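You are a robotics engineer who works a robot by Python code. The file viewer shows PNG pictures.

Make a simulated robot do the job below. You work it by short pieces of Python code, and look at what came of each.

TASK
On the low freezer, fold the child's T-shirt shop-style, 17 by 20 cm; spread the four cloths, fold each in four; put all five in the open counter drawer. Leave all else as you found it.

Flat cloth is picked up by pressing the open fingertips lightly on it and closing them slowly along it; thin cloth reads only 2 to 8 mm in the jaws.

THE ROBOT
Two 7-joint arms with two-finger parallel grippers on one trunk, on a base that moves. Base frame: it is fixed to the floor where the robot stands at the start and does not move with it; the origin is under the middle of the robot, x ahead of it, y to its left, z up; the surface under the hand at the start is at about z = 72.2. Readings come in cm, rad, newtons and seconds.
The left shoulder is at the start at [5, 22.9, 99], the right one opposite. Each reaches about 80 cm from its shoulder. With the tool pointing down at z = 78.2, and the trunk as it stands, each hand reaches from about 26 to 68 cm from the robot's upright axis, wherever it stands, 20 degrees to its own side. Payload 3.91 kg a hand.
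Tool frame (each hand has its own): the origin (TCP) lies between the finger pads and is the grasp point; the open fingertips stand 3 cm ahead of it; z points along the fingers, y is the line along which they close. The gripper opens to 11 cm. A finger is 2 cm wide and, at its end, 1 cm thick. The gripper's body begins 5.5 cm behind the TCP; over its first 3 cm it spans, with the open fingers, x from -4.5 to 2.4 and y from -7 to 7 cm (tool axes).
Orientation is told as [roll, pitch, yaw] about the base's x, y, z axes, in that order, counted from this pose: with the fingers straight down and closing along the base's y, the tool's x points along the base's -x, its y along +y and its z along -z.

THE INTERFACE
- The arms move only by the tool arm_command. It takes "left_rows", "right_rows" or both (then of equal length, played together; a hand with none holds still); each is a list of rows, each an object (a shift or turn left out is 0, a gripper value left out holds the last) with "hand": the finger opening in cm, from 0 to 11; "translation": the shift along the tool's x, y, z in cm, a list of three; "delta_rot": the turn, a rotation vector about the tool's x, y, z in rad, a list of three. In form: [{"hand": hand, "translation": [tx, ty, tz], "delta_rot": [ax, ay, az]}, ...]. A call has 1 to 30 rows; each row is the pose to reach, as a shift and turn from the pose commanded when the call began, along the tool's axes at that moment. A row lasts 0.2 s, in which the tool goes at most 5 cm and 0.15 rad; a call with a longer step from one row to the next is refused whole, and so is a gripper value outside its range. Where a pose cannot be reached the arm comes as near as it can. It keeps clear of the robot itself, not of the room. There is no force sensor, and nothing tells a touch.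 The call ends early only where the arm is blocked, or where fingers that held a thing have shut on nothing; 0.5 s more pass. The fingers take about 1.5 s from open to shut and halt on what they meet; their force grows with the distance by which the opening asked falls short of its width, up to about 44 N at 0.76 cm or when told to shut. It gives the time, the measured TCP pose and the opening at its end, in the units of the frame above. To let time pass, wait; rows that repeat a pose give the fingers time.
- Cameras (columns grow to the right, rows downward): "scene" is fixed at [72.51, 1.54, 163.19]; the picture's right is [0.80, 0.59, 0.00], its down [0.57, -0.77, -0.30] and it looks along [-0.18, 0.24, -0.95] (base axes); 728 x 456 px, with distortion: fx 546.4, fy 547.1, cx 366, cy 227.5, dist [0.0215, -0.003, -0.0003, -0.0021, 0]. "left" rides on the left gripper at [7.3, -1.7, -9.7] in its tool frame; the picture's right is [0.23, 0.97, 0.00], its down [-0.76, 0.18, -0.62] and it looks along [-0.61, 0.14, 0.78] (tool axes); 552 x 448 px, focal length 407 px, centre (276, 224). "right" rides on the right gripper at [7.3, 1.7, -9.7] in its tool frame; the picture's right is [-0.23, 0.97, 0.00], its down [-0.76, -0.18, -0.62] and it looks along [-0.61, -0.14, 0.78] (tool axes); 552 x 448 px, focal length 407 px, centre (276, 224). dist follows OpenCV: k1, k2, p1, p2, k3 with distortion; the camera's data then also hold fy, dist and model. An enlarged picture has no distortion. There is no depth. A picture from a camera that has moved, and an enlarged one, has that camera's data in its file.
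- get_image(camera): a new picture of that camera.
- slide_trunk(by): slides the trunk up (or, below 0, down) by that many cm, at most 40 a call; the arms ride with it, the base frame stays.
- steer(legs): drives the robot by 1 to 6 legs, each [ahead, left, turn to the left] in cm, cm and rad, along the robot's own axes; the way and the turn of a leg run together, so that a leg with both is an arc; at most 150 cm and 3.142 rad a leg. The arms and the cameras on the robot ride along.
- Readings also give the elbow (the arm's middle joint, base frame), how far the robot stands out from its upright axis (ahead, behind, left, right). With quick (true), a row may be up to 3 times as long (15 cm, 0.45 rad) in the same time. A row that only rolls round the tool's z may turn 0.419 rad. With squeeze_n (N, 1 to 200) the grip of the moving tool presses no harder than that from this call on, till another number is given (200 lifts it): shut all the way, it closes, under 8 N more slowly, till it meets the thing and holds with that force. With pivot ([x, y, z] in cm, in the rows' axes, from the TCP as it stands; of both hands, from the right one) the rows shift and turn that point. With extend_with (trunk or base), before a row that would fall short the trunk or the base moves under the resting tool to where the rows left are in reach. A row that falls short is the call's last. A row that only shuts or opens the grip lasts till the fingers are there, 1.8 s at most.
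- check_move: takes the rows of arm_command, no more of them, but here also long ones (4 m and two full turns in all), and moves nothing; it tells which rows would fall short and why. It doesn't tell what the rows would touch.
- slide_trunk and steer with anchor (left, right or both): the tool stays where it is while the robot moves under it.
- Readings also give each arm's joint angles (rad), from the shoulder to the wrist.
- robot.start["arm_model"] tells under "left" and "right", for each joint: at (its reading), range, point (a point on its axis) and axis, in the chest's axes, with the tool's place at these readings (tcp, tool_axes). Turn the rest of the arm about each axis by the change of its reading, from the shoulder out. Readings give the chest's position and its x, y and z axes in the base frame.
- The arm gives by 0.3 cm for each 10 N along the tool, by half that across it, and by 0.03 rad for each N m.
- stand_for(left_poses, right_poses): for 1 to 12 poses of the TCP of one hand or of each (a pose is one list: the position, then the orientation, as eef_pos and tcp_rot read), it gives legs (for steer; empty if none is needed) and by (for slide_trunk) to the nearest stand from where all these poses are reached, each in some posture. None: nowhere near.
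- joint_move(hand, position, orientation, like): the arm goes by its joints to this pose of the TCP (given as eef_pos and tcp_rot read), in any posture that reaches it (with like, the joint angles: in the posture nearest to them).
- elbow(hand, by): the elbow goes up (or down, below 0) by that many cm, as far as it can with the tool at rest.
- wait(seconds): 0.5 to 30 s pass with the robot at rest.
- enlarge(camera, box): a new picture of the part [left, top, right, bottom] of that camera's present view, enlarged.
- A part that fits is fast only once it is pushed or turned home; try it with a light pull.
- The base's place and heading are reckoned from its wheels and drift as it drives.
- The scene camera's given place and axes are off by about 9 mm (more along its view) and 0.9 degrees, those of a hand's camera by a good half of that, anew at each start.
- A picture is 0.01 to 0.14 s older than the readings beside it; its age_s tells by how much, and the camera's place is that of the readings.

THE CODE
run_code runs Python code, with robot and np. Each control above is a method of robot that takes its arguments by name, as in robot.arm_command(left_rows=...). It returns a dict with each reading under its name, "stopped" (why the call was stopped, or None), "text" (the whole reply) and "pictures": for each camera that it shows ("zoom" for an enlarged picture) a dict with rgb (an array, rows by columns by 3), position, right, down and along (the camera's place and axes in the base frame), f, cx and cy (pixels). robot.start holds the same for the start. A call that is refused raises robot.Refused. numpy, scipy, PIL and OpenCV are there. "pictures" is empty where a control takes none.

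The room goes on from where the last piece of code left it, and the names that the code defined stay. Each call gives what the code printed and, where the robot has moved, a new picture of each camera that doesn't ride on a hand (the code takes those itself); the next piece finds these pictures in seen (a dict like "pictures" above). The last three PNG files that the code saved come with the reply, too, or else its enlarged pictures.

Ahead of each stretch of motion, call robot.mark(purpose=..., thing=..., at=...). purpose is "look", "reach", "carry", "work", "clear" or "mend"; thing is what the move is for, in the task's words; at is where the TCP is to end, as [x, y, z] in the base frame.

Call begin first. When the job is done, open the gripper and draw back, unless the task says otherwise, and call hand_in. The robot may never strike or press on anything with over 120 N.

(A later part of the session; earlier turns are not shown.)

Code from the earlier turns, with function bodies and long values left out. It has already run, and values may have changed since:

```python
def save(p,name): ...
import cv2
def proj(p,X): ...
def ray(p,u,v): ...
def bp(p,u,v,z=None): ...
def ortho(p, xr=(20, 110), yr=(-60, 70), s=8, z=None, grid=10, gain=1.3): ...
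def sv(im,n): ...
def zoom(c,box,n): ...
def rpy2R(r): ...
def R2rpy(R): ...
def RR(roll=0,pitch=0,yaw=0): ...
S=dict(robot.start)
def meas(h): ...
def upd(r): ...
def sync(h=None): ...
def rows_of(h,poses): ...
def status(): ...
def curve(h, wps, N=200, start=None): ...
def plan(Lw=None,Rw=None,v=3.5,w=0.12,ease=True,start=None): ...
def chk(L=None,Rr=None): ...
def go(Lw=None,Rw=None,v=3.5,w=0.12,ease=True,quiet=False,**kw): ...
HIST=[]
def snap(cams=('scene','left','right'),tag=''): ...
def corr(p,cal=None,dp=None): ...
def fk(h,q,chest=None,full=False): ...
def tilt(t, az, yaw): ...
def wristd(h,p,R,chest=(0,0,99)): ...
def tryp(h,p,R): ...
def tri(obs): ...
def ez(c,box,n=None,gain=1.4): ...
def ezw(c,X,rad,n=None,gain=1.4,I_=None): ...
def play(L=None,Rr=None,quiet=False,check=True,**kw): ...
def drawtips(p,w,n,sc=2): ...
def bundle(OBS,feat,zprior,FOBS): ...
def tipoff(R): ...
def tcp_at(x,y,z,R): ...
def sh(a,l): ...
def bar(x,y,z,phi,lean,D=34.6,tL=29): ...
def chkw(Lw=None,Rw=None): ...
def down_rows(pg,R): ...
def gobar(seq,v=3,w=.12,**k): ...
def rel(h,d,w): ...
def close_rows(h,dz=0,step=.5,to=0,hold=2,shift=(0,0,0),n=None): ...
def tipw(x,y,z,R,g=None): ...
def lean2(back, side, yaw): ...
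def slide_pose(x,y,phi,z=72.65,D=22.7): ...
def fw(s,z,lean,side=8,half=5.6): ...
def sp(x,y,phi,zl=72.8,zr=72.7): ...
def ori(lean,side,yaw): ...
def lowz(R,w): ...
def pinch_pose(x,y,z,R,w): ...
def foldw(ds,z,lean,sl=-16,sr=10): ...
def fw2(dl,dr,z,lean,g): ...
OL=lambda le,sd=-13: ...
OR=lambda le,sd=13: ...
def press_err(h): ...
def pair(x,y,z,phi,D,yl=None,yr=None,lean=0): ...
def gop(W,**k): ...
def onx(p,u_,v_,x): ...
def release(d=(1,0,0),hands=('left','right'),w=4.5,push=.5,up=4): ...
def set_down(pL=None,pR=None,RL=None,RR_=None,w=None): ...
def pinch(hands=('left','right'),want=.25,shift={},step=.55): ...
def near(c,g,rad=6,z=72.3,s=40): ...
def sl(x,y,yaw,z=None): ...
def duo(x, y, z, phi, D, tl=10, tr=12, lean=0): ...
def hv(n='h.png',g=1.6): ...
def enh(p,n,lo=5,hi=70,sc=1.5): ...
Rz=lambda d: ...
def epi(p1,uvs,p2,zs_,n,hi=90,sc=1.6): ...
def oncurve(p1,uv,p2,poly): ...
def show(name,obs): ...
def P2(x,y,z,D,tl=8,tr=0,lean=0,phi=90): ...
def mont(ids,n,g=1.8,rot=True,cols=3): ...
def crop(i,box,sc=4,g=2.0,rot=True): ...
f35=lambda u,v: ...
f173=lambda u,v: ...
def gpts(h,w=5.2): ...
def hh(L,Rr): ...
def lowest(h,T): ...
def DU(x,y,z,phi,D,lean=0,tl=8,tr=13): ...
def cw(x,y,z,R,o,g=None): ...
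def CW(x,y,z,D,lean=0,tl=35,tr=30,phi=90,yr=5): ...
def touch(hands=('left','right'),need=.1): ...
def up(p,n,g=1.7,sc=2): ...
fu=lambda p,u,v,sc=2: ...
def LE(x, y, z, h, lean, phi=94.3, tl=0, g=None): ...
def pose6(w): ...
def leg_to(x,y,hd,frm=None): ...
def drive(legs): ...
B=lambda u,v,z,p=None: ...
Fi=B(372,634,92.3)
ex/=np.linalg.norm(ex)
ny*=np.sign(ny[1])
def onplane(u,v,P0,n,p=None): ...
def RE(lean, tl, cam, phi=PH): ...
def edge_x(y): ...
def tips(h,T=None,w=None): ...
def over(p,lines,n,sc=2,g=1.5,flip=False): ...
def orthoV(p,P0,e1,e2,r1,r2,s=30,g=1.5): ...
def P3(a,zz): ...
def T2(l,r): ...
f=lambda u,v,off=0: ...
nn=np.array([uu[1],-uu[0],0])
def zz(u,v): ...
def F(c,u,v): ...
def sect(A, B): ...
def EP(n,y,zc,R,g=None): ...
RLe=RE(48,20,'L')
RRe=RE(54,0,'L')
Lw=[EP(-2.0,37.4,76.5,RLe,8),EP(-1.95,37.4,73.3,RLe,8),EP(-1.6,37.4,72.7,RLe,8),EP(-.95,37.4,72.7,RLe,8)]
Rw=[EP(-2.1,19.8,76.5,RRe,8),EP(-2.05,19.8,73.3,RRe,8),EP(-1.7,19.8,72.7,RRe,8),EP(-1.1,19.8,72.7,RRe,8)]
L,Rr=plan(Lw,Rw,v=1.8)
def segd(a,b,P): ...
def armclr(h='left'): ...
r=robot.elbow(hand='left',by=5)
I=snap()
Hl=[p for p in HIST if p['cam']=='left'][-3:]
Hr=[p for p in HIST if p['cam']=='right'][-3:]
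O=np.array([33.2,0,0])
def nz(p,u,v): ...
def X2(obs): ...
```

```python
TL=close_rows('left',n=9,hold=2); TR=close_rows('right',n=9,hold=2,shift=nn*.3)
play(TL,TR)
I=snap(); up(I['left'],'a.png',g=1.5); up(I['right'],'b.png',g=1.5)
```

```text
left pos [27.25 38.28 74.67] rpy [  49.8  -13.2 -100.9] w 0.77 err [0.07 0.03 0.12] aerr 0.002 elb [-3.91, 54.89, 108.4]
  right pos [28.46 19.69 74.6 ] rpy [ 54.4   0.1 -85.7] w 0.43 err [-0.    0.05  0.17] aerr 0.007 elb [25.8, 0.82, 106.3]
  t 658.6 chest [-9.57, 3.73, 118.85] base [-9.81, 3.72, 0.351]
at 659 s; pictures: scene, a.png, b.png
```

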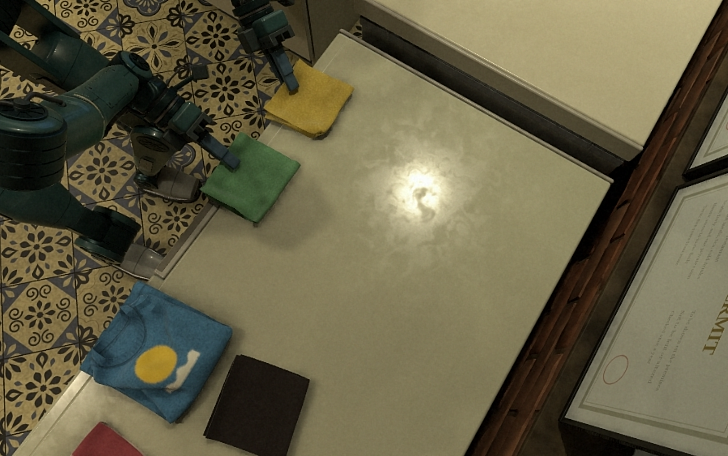

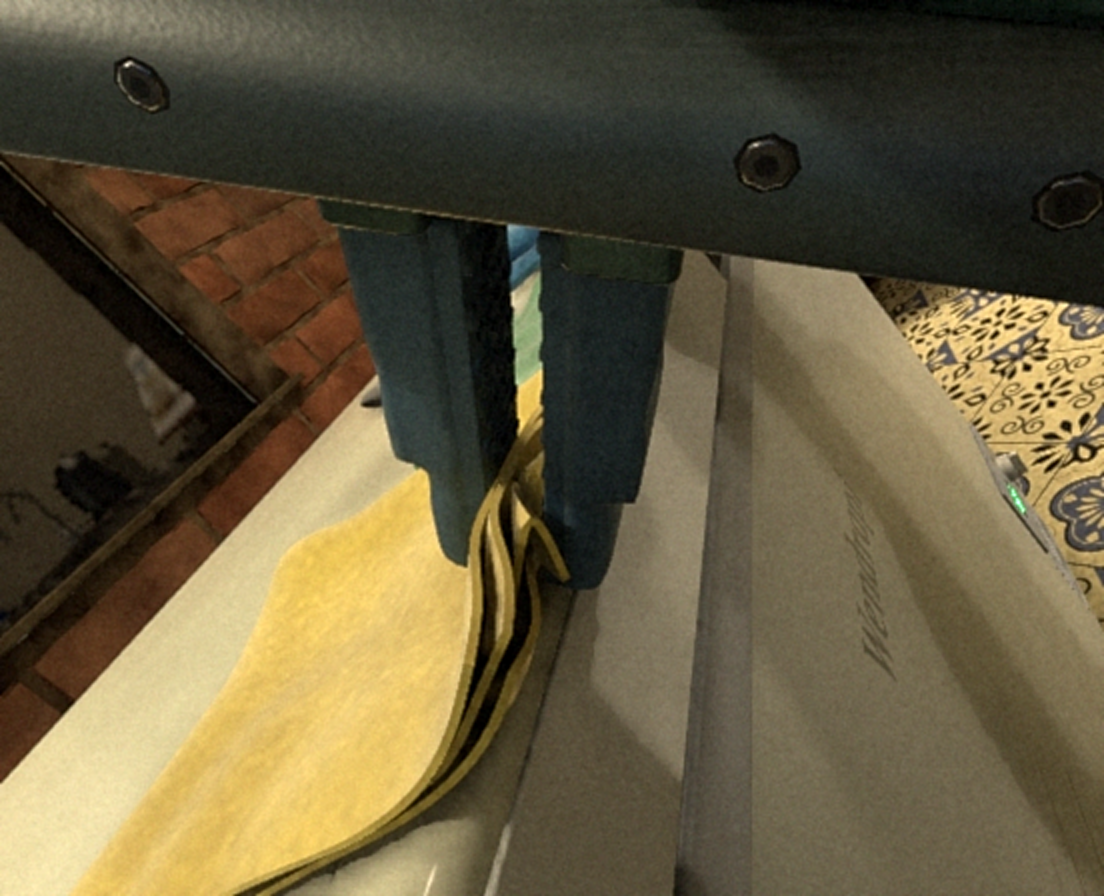

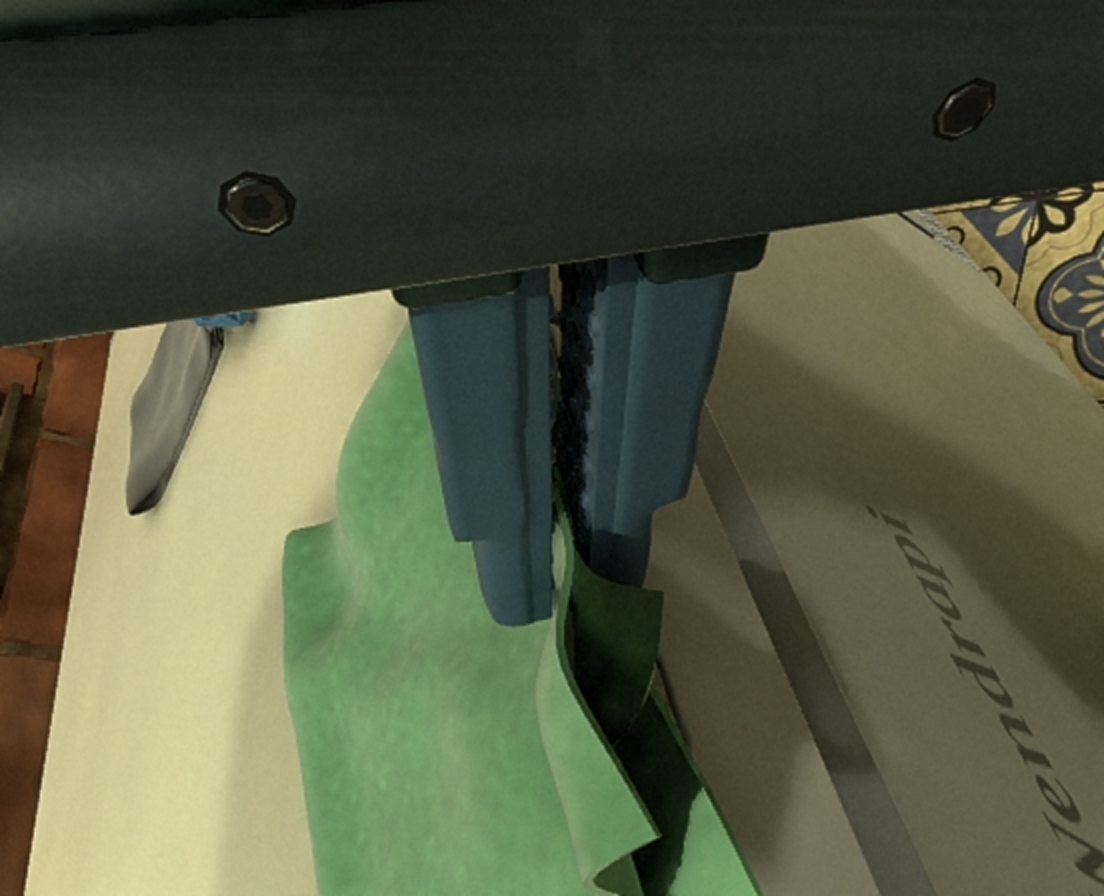

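```python
p=ez('right',[150,0,330,200]); sv(cv2.resize(np.clip(p['rgb'][::-1,::-1]*2.8,0,255).astype(np.uint8),None,fx=2,fy=2,interpolation=cv2.INTER_CUBIC),'a.png')
p=ez('scene',[190,120,310,230]); sv(cv2.resize(np.clip(p['rgb']*1.7,0,255).astype(np.uint8),None,fx=2,fy=2,interpolation=cv2.INTER_CUBIC),'b.png')
print([ (i,h['cam'],h['tag']) for i,h in enumerate(HIST) if h['tag']][-20:])
```

```text
[(0, 'scene', 'start'), (1, 'left', 'start'), (2, 'right', 'start')]
at 659 s; pictures: a.png, b.png
```

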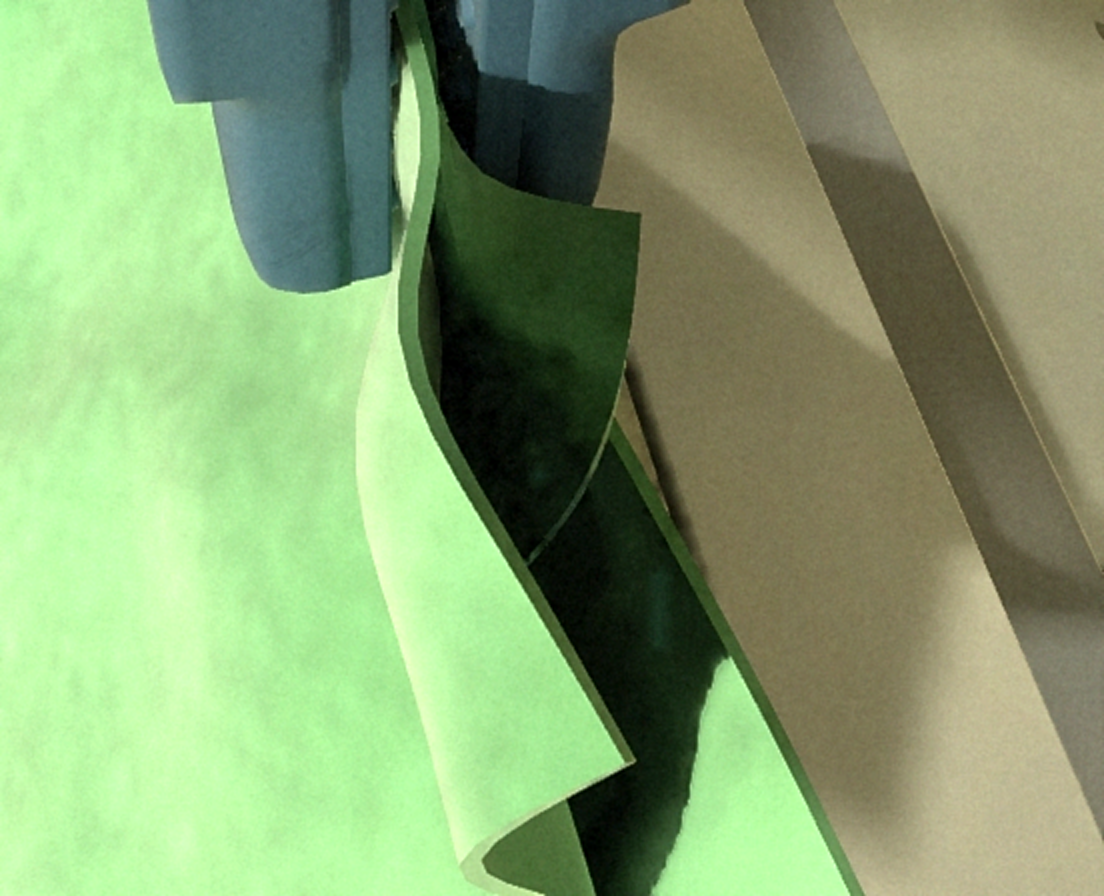

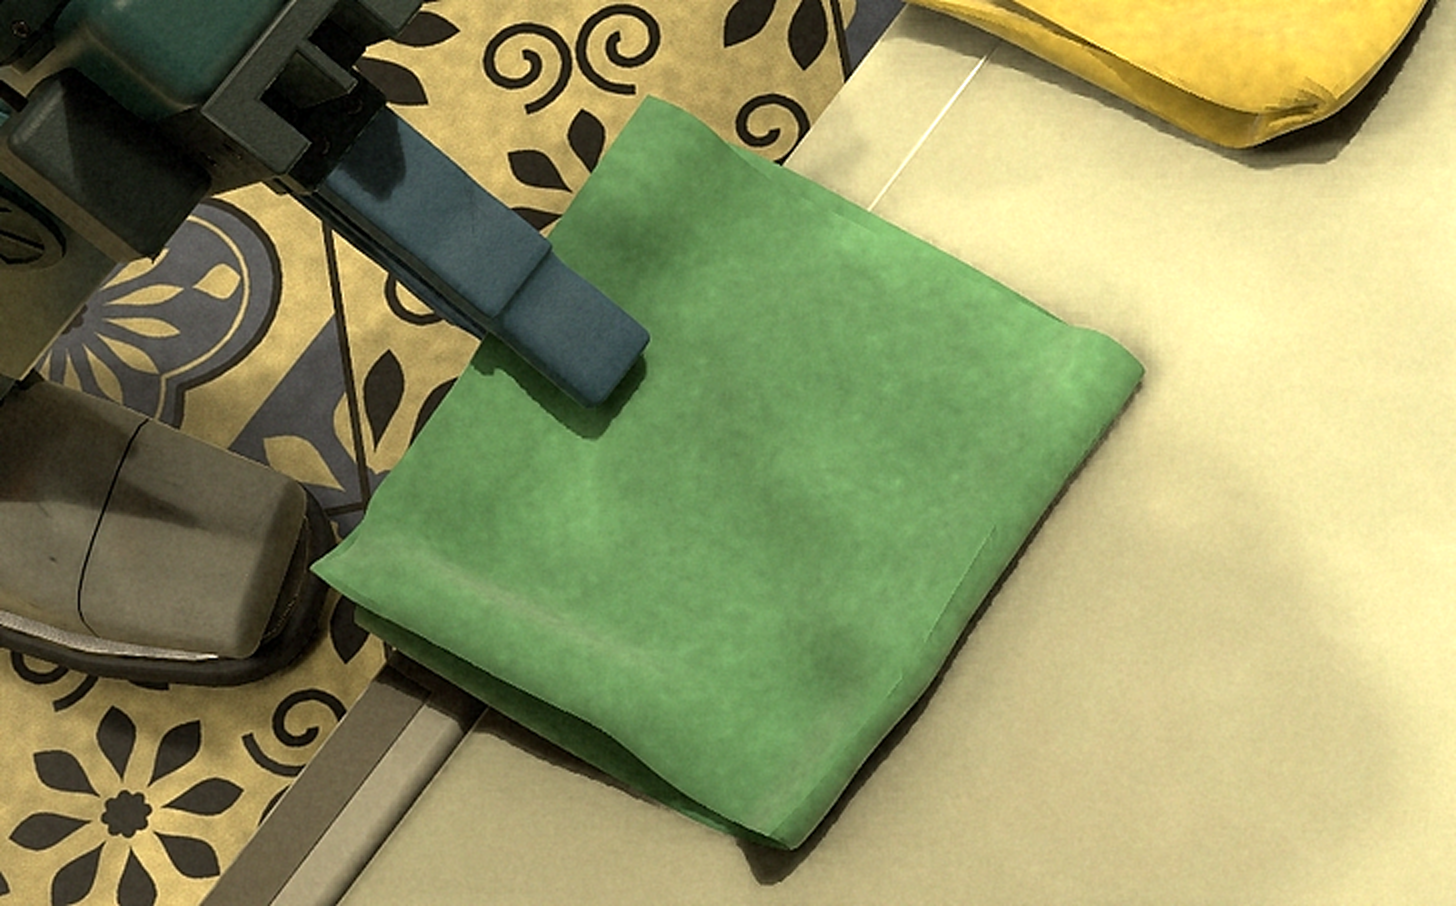

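```python
p=ez('right',[150,0,330,200]); q=corr(p); Hh,Ww=p['rgb'].shape[:2]; print(Hh,Ww,p['f'])
def Fz(q,u,v): 
    Hh,Ww=q['rgb'].shape[:2]; return (q,Ww-1-((u+.5)/2-.5),Hh-1-((v+.5)/2-.5))
for uv in((620,425),(740,650),(862,890),(627,362),(678,525)):
    for zc in(71.6,72.1,72.4):
        X=bp(*Fz(q,*uv),zc); print(uv,zc,'y %.2f n %.2f'%(X[1],(X-O)@nn),end=' | ')
    print()
for t in tips('right'): print(np.round([((P-O)@nn,P[1],P[2]) for P in t[:4]],2).tolist())
# left-camera views of the green's lower corner
Hl=[p for p in HIST if p['cam']=='left'][-4:]
X,e=tri([F(corr(Hl[1]),690,387),F(corr(Hl[2]),654,296)]); print(X,e,(X-O)@nn)
p2=ez('right',[200,80,290,170]); im=np.clip((p2['rgb'][::-1,::-1]/255.)**.55*400,0,255).astype(np.uint8); sv(cv2.resize(im,None,fx=2,fy=2,interpolation=cv2.INTER_CUBIC),'a.png')
```

```text
448 552 912.4
(620, 425) 71.6 y 22.09 n -0.81 | (620, 425) 72.1 y 22.30 n -1.25 | (620, 425) 72.4 y 22.42 n -1.52 | 
(740, 650) 71.6 y 23.85 n -1.19 | (740, 650) 72.1 y 23.97 n -1.62 | (740, 650) 72.4 y 24.04 n -1.88 | 
(862, 890) 71.6 y 25.38 n -1.49 | (862, 890) 72.1 y 25.43 n -1.90 | (862, 890) 72.4 y 25.45 n -2.15 | 
(627, 362) 71.6 y 21.69 n -1.07 | (627, 362) 72.1 y 21.92 n -1.50 | (627, 362) 72.4 y 22.06 n -1.76 | 
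(678, 525) 71.6 y 22.93 n -1.03 | (678, 525) 72.1 y 23.10 n -1.46 | (678, 525) 72.4 y 23.20 n -1.72 | 
[[-0.91, 18.87, 72.7], [-0.9, 20.86, 72.71], [-1.49, 20.82, 71.9], [-1.49, 18.82, 71.89]]
[[-0.66, 18.88, 73.05], [-0.65, 20.88, 73.06], [-0.07, 20.92, 73.87], [-0.08, 18.93, 73.87]]
[29.57655593 25.31970824 72.19461621] [0.05, 0.05] -1.6257127893957972
at 659 s; pictures: a.png
```

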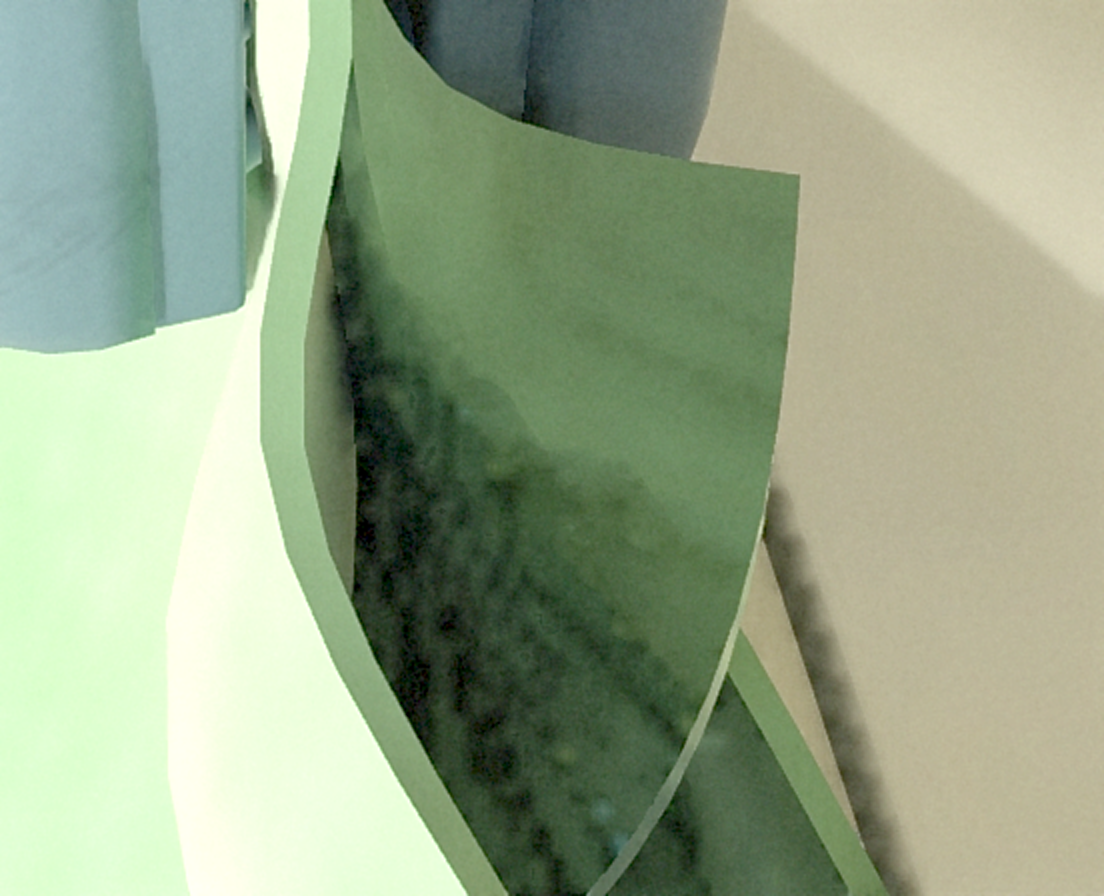

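```python
robot.mark(purpose='carry',thing='folded yellow and green cloths to the drawer',at=[-18,58,81])
Lw=[EP(-.5,37.4,76.2,RE(44,20,'L'))]; Rw=[EP(-.4,19.8,76.2,RE(50,0,'L'))]
go(Lw,Rw,v=1.2)
I=snap(); up(I['left'],'a.png',g=1.5); up(I['right'],'b.png',g=1.9)
p=ez('scene',[190,50,370,230]); sv(cv2.resize(np.clip(p['rgb']*1.7,0,255).astype(np.uint8),None,fx=2,fy=2,interpolation=cv2.INTER_CUBIC),'c.png')
```

```text
left pos [27.86 38.27 78.18] rpy [ 45.8 -14.  -99.9] w 0.4 err [ 0.09  0.01 -0.01] aerr 0.005 elb [-1.48, 55.39, 113.3]
  right pos [28.93 19.66 78.08] rpy [ 50.2   0.1 -85.6] w 0.4 err [-0.06  0.03 -0.02] aerr 0.004 elb [28.0, -0.3, 109.29]
  t 660.1 chest [-9.54, 3.76, 118.85] base [-9.81, 3.72, 0.351]
at 660 s; pictures: scene, a.png, b.png, c.png
```

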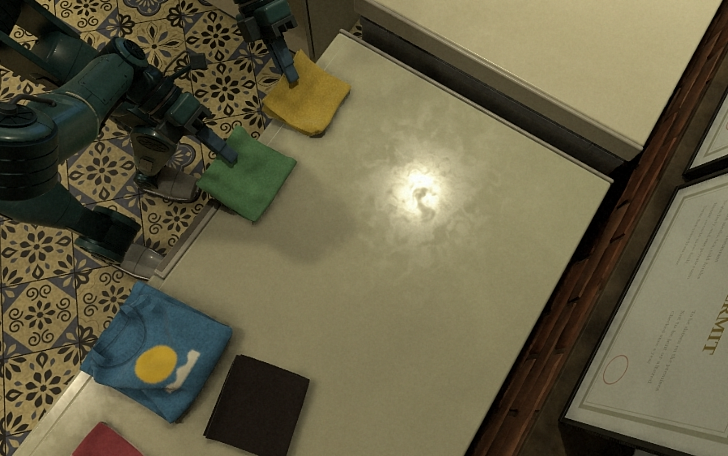

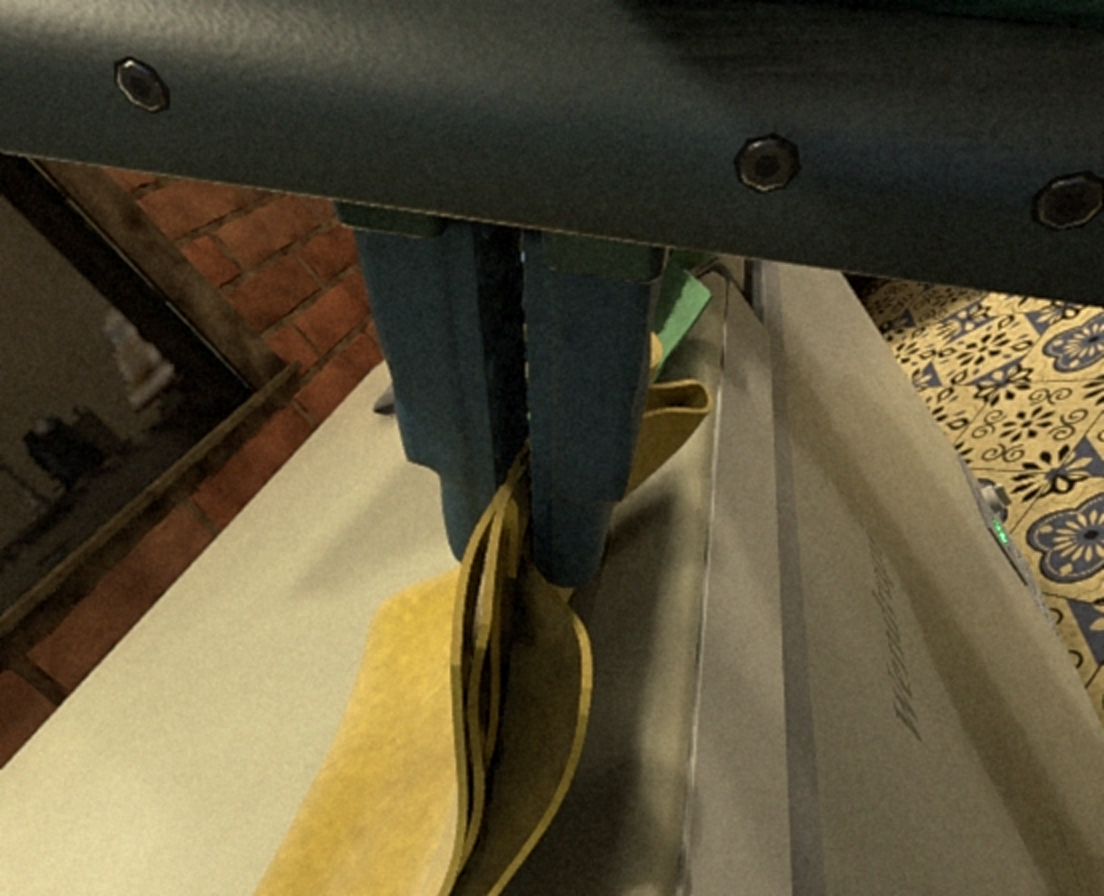

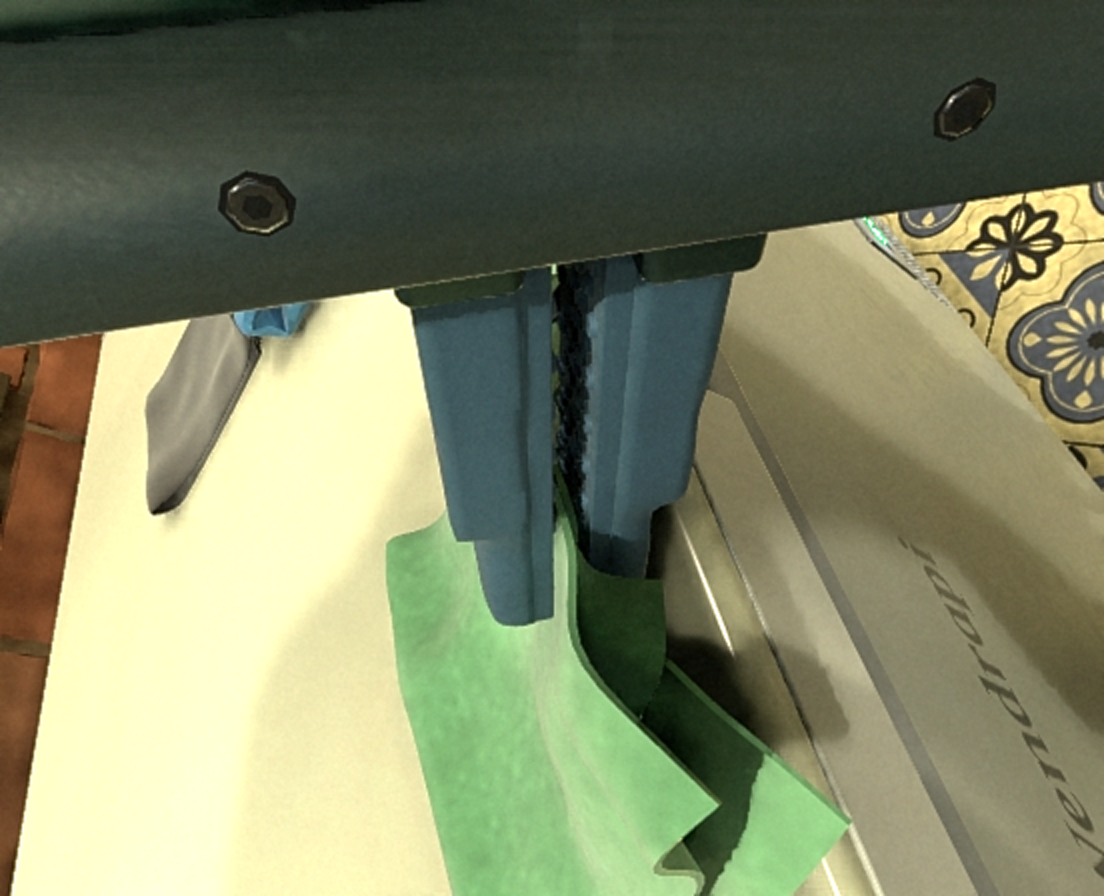

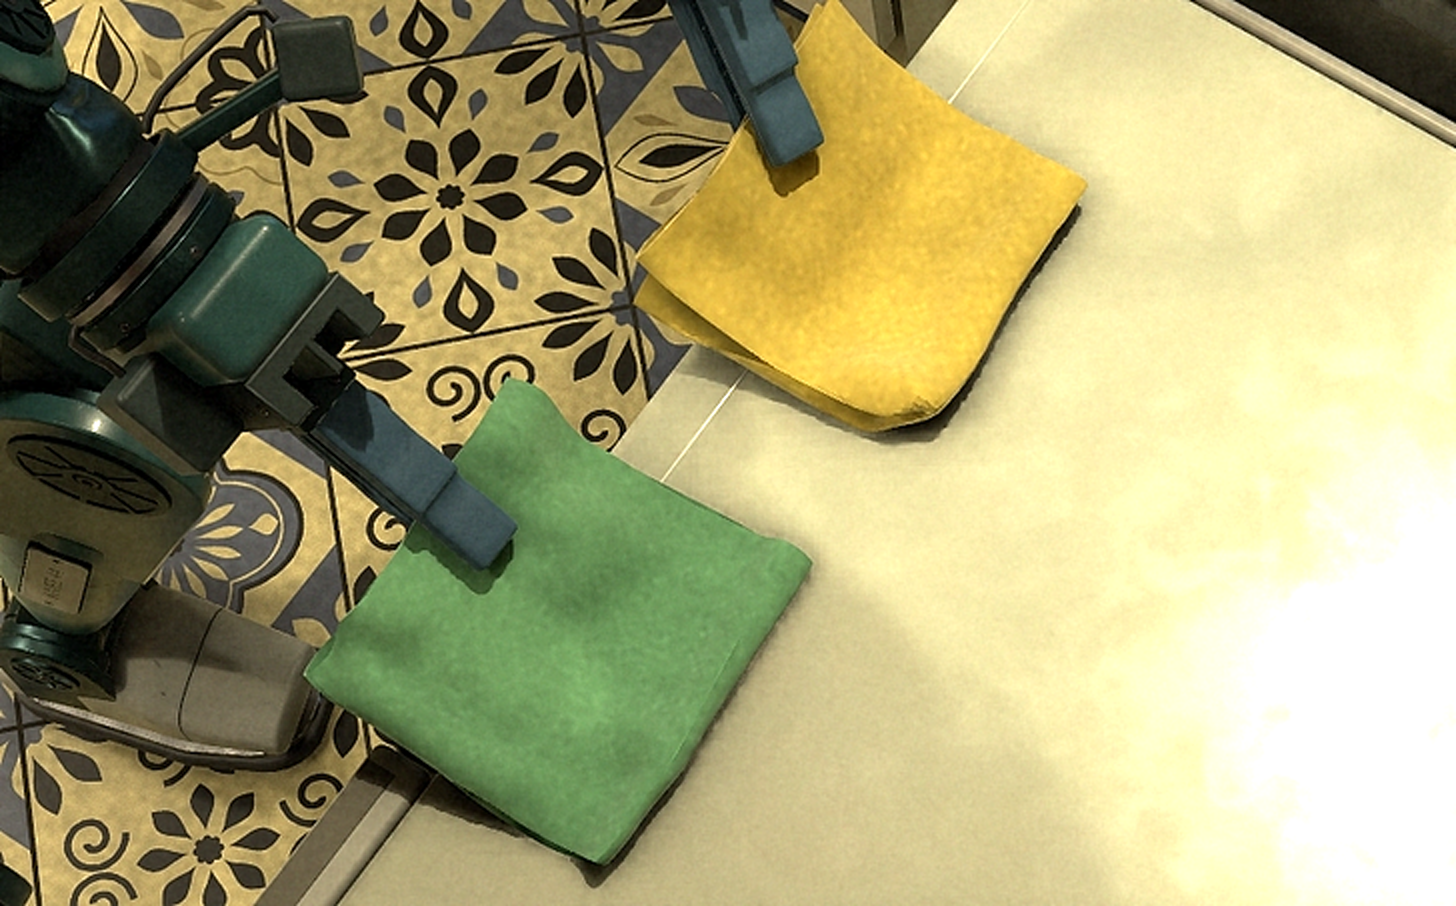

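```python
def upz(c,box,n,g=1.5,gam=.7):
    p=ez(c,box); im=np.clip((p['rgb'][::-1,::-1]/255.)**gam*255*g,0,255).astype(np.uint8); sv(cv2.resize(im,None,fx=2,fy=2,interpolation=cv2.INTER_CUBIC),n); return p
pa=upz('left',[190,70,370,270],'a.png',1.5); pb=upz('right',[120,20,300,200],'b.png',1.6)
```

```text
at 660 s; pictures: a.png, b.png
```

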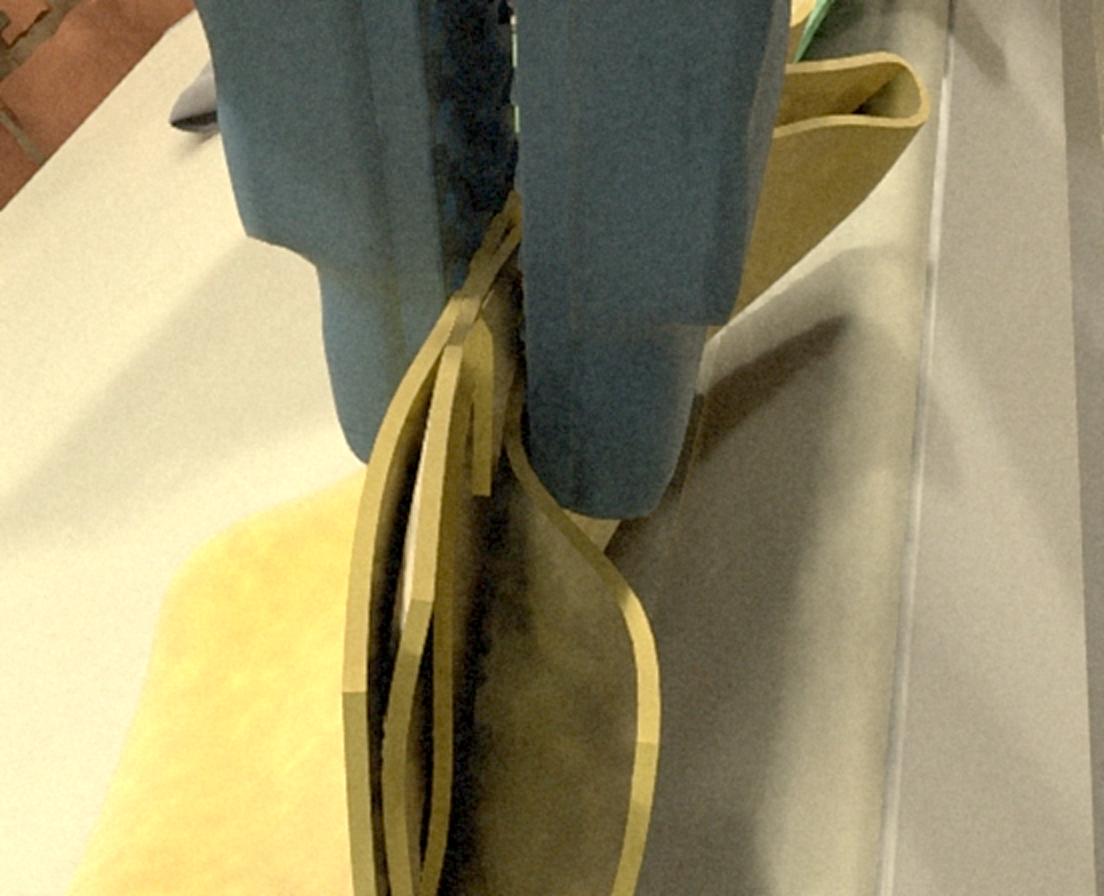

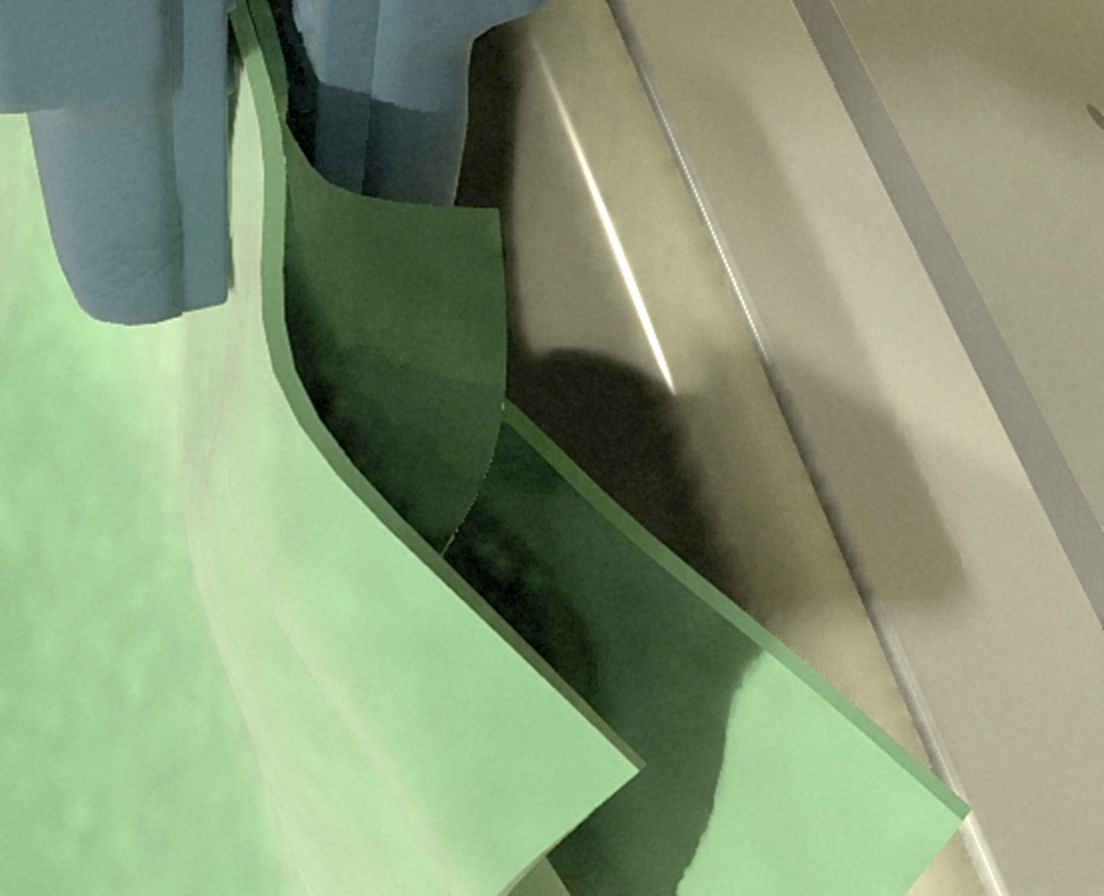

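```python
cl,cr=corr(I['left']),corr(I['right'])
X,e=tri([F(cl,711,294),F(cr,851,822)]); print(X,e,(X-O)@nn)
pc=upz('left',[170,270,260,340],'a.png',1.6)
for zc in(73,74,75,76): 
    Y=bp(*Fz(corr(pb),505,405),zc); print(zc,np.round([Y[1],(Y-O)@nn],2))
for t in tips('right'): print(np.round([((P-O)@nn,P[1],P[2]) for P in t[:4]],2).tolist())
print([ (proj(corr(pb),P)*-1+[551,447])*2 for P in tips('right')[0][:4]])
```

```text
[28.61212997 24.84836136 74.5923013 ] [0.09, 0.09] -2.624147192175648
73 [20.92  0.47]
74 [21.34 -0.26]
75 [21.77 -1.  ]
76 [22.2  -1.73]
[[-0.58, 18.83, 76.04], [-0.57, 20.83, 76.04], [-1.21, 20.78, 75.27], [-1.22, 18.78, 75.27]]
[[-0.32, 18.85, 76.34], [-0.32, 20.84, 76.35], [0.32, 20.89, 77.12], [0.32, 18.9, 77.11]]
[array([241.68584525,  42.47381376]), array([311.68992185, 283.44270478]), array([454.40190254, 252.90316839]), array([373.42955751,  16.727412  ])]
at 660 s; pictures: a.png
```

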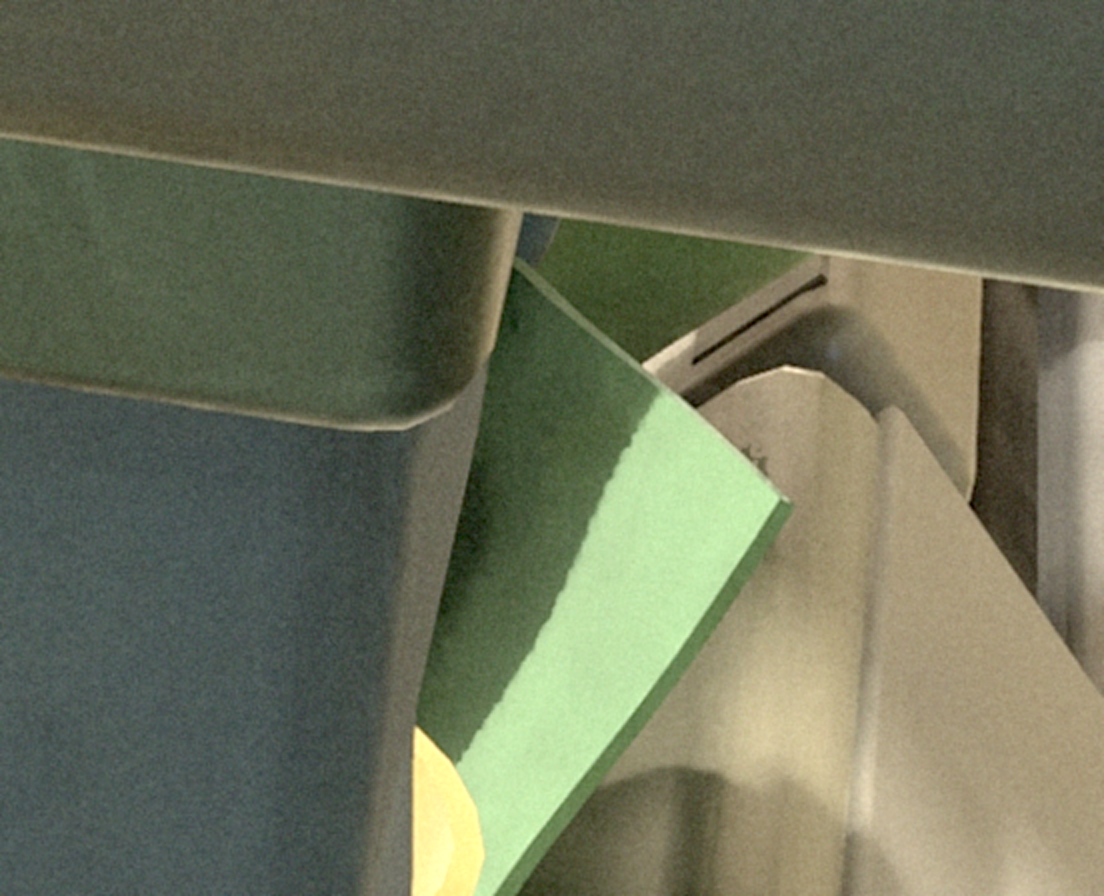

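```python
Lw=[tipw(31.5,37.4,80,RE(32,20,'L')),tipw(34,37.4,85,RE(15,20,'L')),tipw(31,37.5,95,RE(3,20,'L',60)),tipw(24.5,38,106,RE(0,20,'L',20.3))]
Rw=[tipw(32.8,19.8,80,RE(35,0,'L')),tipw(36,19.5,85,RE(15,0,'L')),tipw(39.5,18.5,95,RE(8,0,'L',102)),tipw(43,17,106,RE(8,0,'L',110.3))]
L,Rr=plan(Lw,Rw,v=2.2,w=.1); print(len(L),hh(L,Rr).min(),chk(L,Rr))
play(L,Rr)
I=snap(); up(I['left'],'a.png',g=1.5); up(I['right'],'b.png',g=1.5)
```

```text
21 5.9 every row is in reach
  left pos [ 25.44  38.31 108.77] rpy [  -0.3  -20.1 -159.3] w 0.4 err [-0.01 -0.04 -0.  ] aerr 0.008 elb [3.8, 51.89, 127.4]
  right pos [ 42.58  16.86 108.9 ] rpy [  8.    0.  -69.6] w 0.4 err [-0.03  0.   -0.02] aerr 0.002 elb [32.9, -13.19, 126.49]
  t 666.4 chest [-9.53, 3.74, 118.88] base [-9.81, 3.72, 0.351]
at 667 s; pictures: scene, a.png, b.png
```

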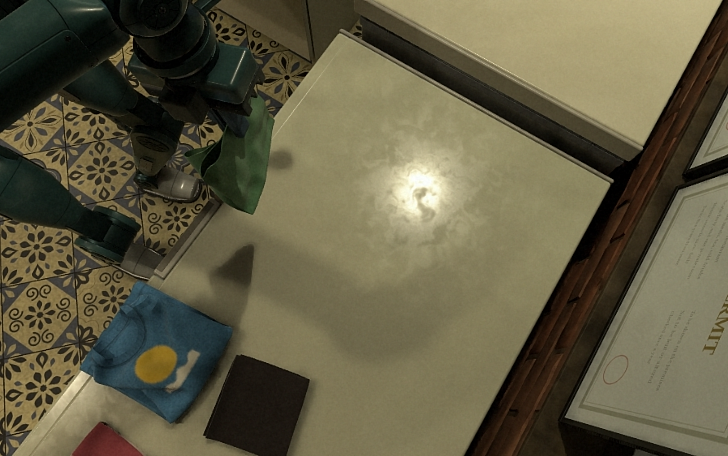

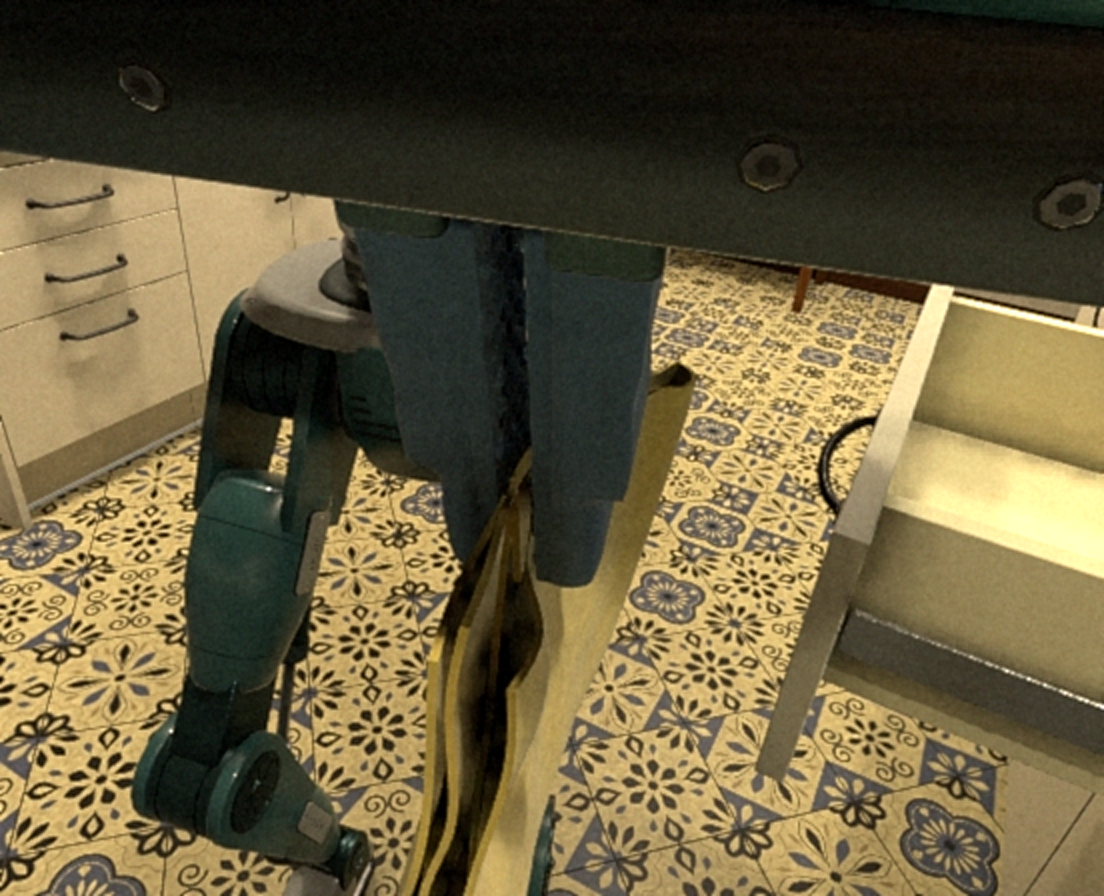

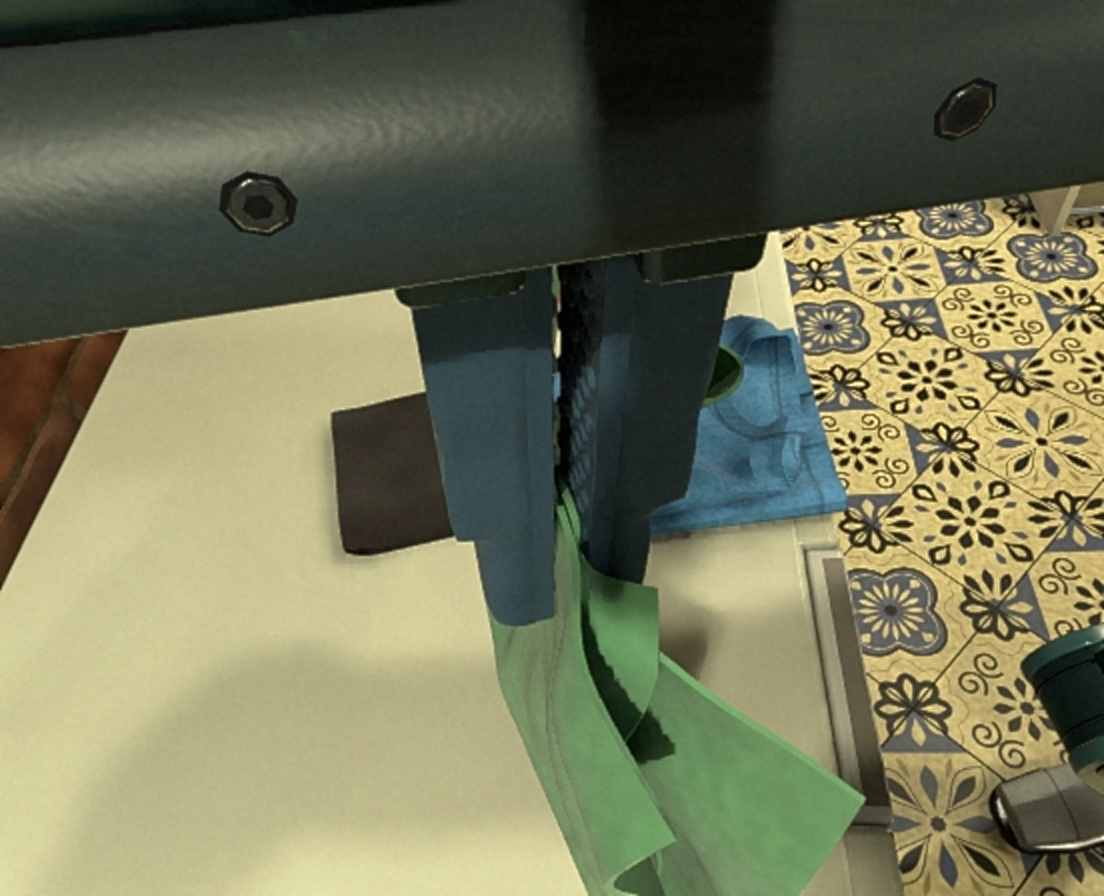

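```python
p=ez('scene',[160,70,310,230]); sv(cv2.resize(np.clip(p['rgb']*2.0,0,255).astype(np.uint8),None,fx=2,fy=2,interpolation=cv2.INTER_CUBIC),'a.png'); pg=p
print(S['stands out']); print(ex,ny,Fi)
print(leg_to(-21,6,94.2))
```

```text
[58.0, 30.0, 48.0, 37.0]
[-0.9976625  -0.06833394  0.        ] [-0.06833394  0.9976625   0.        ] [ 0.10797637 41.9702977  92.3       ]
[-4.457645472183191, 11.416764218631227, 1.2931001553786585]
at 667 s; pictures: a.png
```

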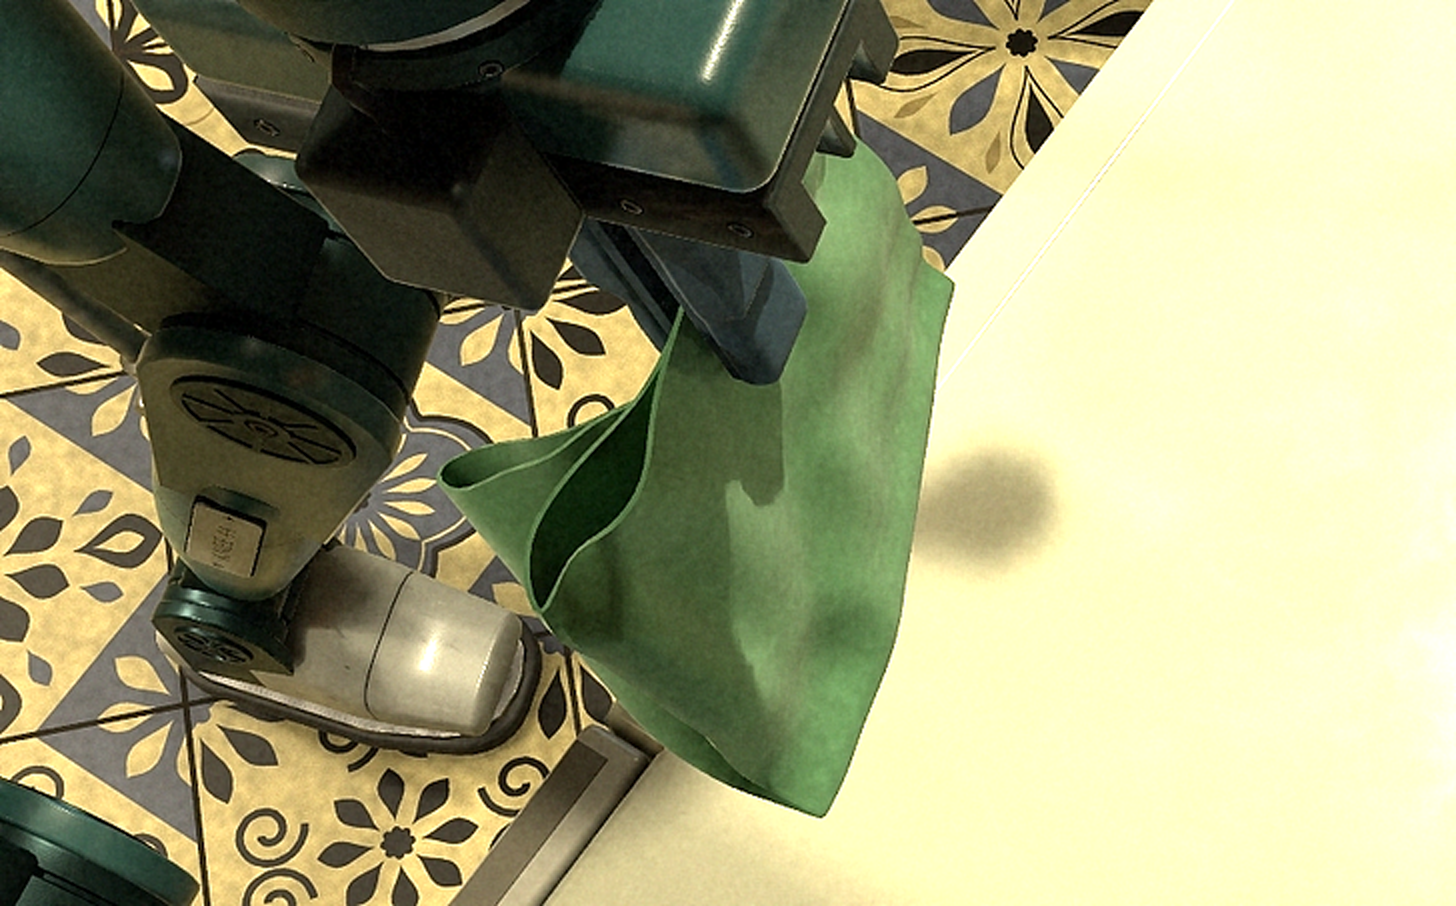

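```python
cl=corr(I['left'])
for uv in((25,525),(40,505),(200,420),(797,310),(920,300)): print(uv,np.round(bp(*F(cl,*uv),0),1))
# drawer corner checks from this view
for uv,zc in(((838,534),91.9),((868,543),91.9),((930,288),91.9),((953,290),91.9),((885,505),90),((1100,578),90),((950,300),90),((912,420),78),((1100,468),78)): print(uv,zc,np.round(bp(*F(cl,*uv),zc),1))
```

```text
(25, 525) [ -25.5 -117.5    0. ]
(40, 505) [ -31.2 -121.9    0. ]
(200, 420) [ -75.8 -126.1    0. ]
(797, 310) [-268.8  -27.    -0. ]
(920, 300) [-317.2    9.3    0. ]
(838, 534) 91.9 [ 0.1 40.5 91.9]
(868, 543) 91.9 [-0.1 41.9 91.9]
(930, 288) 91.9 [-40.4  37.   91.9]
(953, 290) 91.9 [-41.4  38.8  91.9]
(885, 505) 90 [-7.  41.6 90. ]
(1100, 578) 90 [-7.6 52.1 90. ]
(950, 300) 90 [-44.5  38.6  90. ]
(912, 420) 78 [-43.5  39.1  78. ]
(1100, 468) 78 [-46.   55.3  78. ]
at 667 s; pictures: none, as the robot has not moved
```

```python
r=drive([leg_to(-21,6,94.2)])
I=snap(); up(I['left'],'a.png',g=1.5); up(I['right'],'b.png',g=1.5)
```

```text
None : [[-0.0771, 0.997, -0.0003], [-0.997, -0.0771, 0.0004], [0.0003, 0.0003, 1.0]]
  left pos [-44.62  49.02 108.8 ] rpy [ -0.2 -20.1 -85.1] w 0.4 err [0. 0. 0.] aerr 0.000 elb [-63.6, 31.79, 127.42]
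  right pos [-19.41  59.8  108.9 ] rpy [7.9 0.  4.8] w 0.4 err [0. 0. 0.] aerr 0.000 elb [6.89, 42.41, 126.52]
  t 671.1 chest [-20.73, 6.04, 118.89] base [-20.56, 5.92, 1.648]
at 672 s; pictures: scene, a.png, b.png
```

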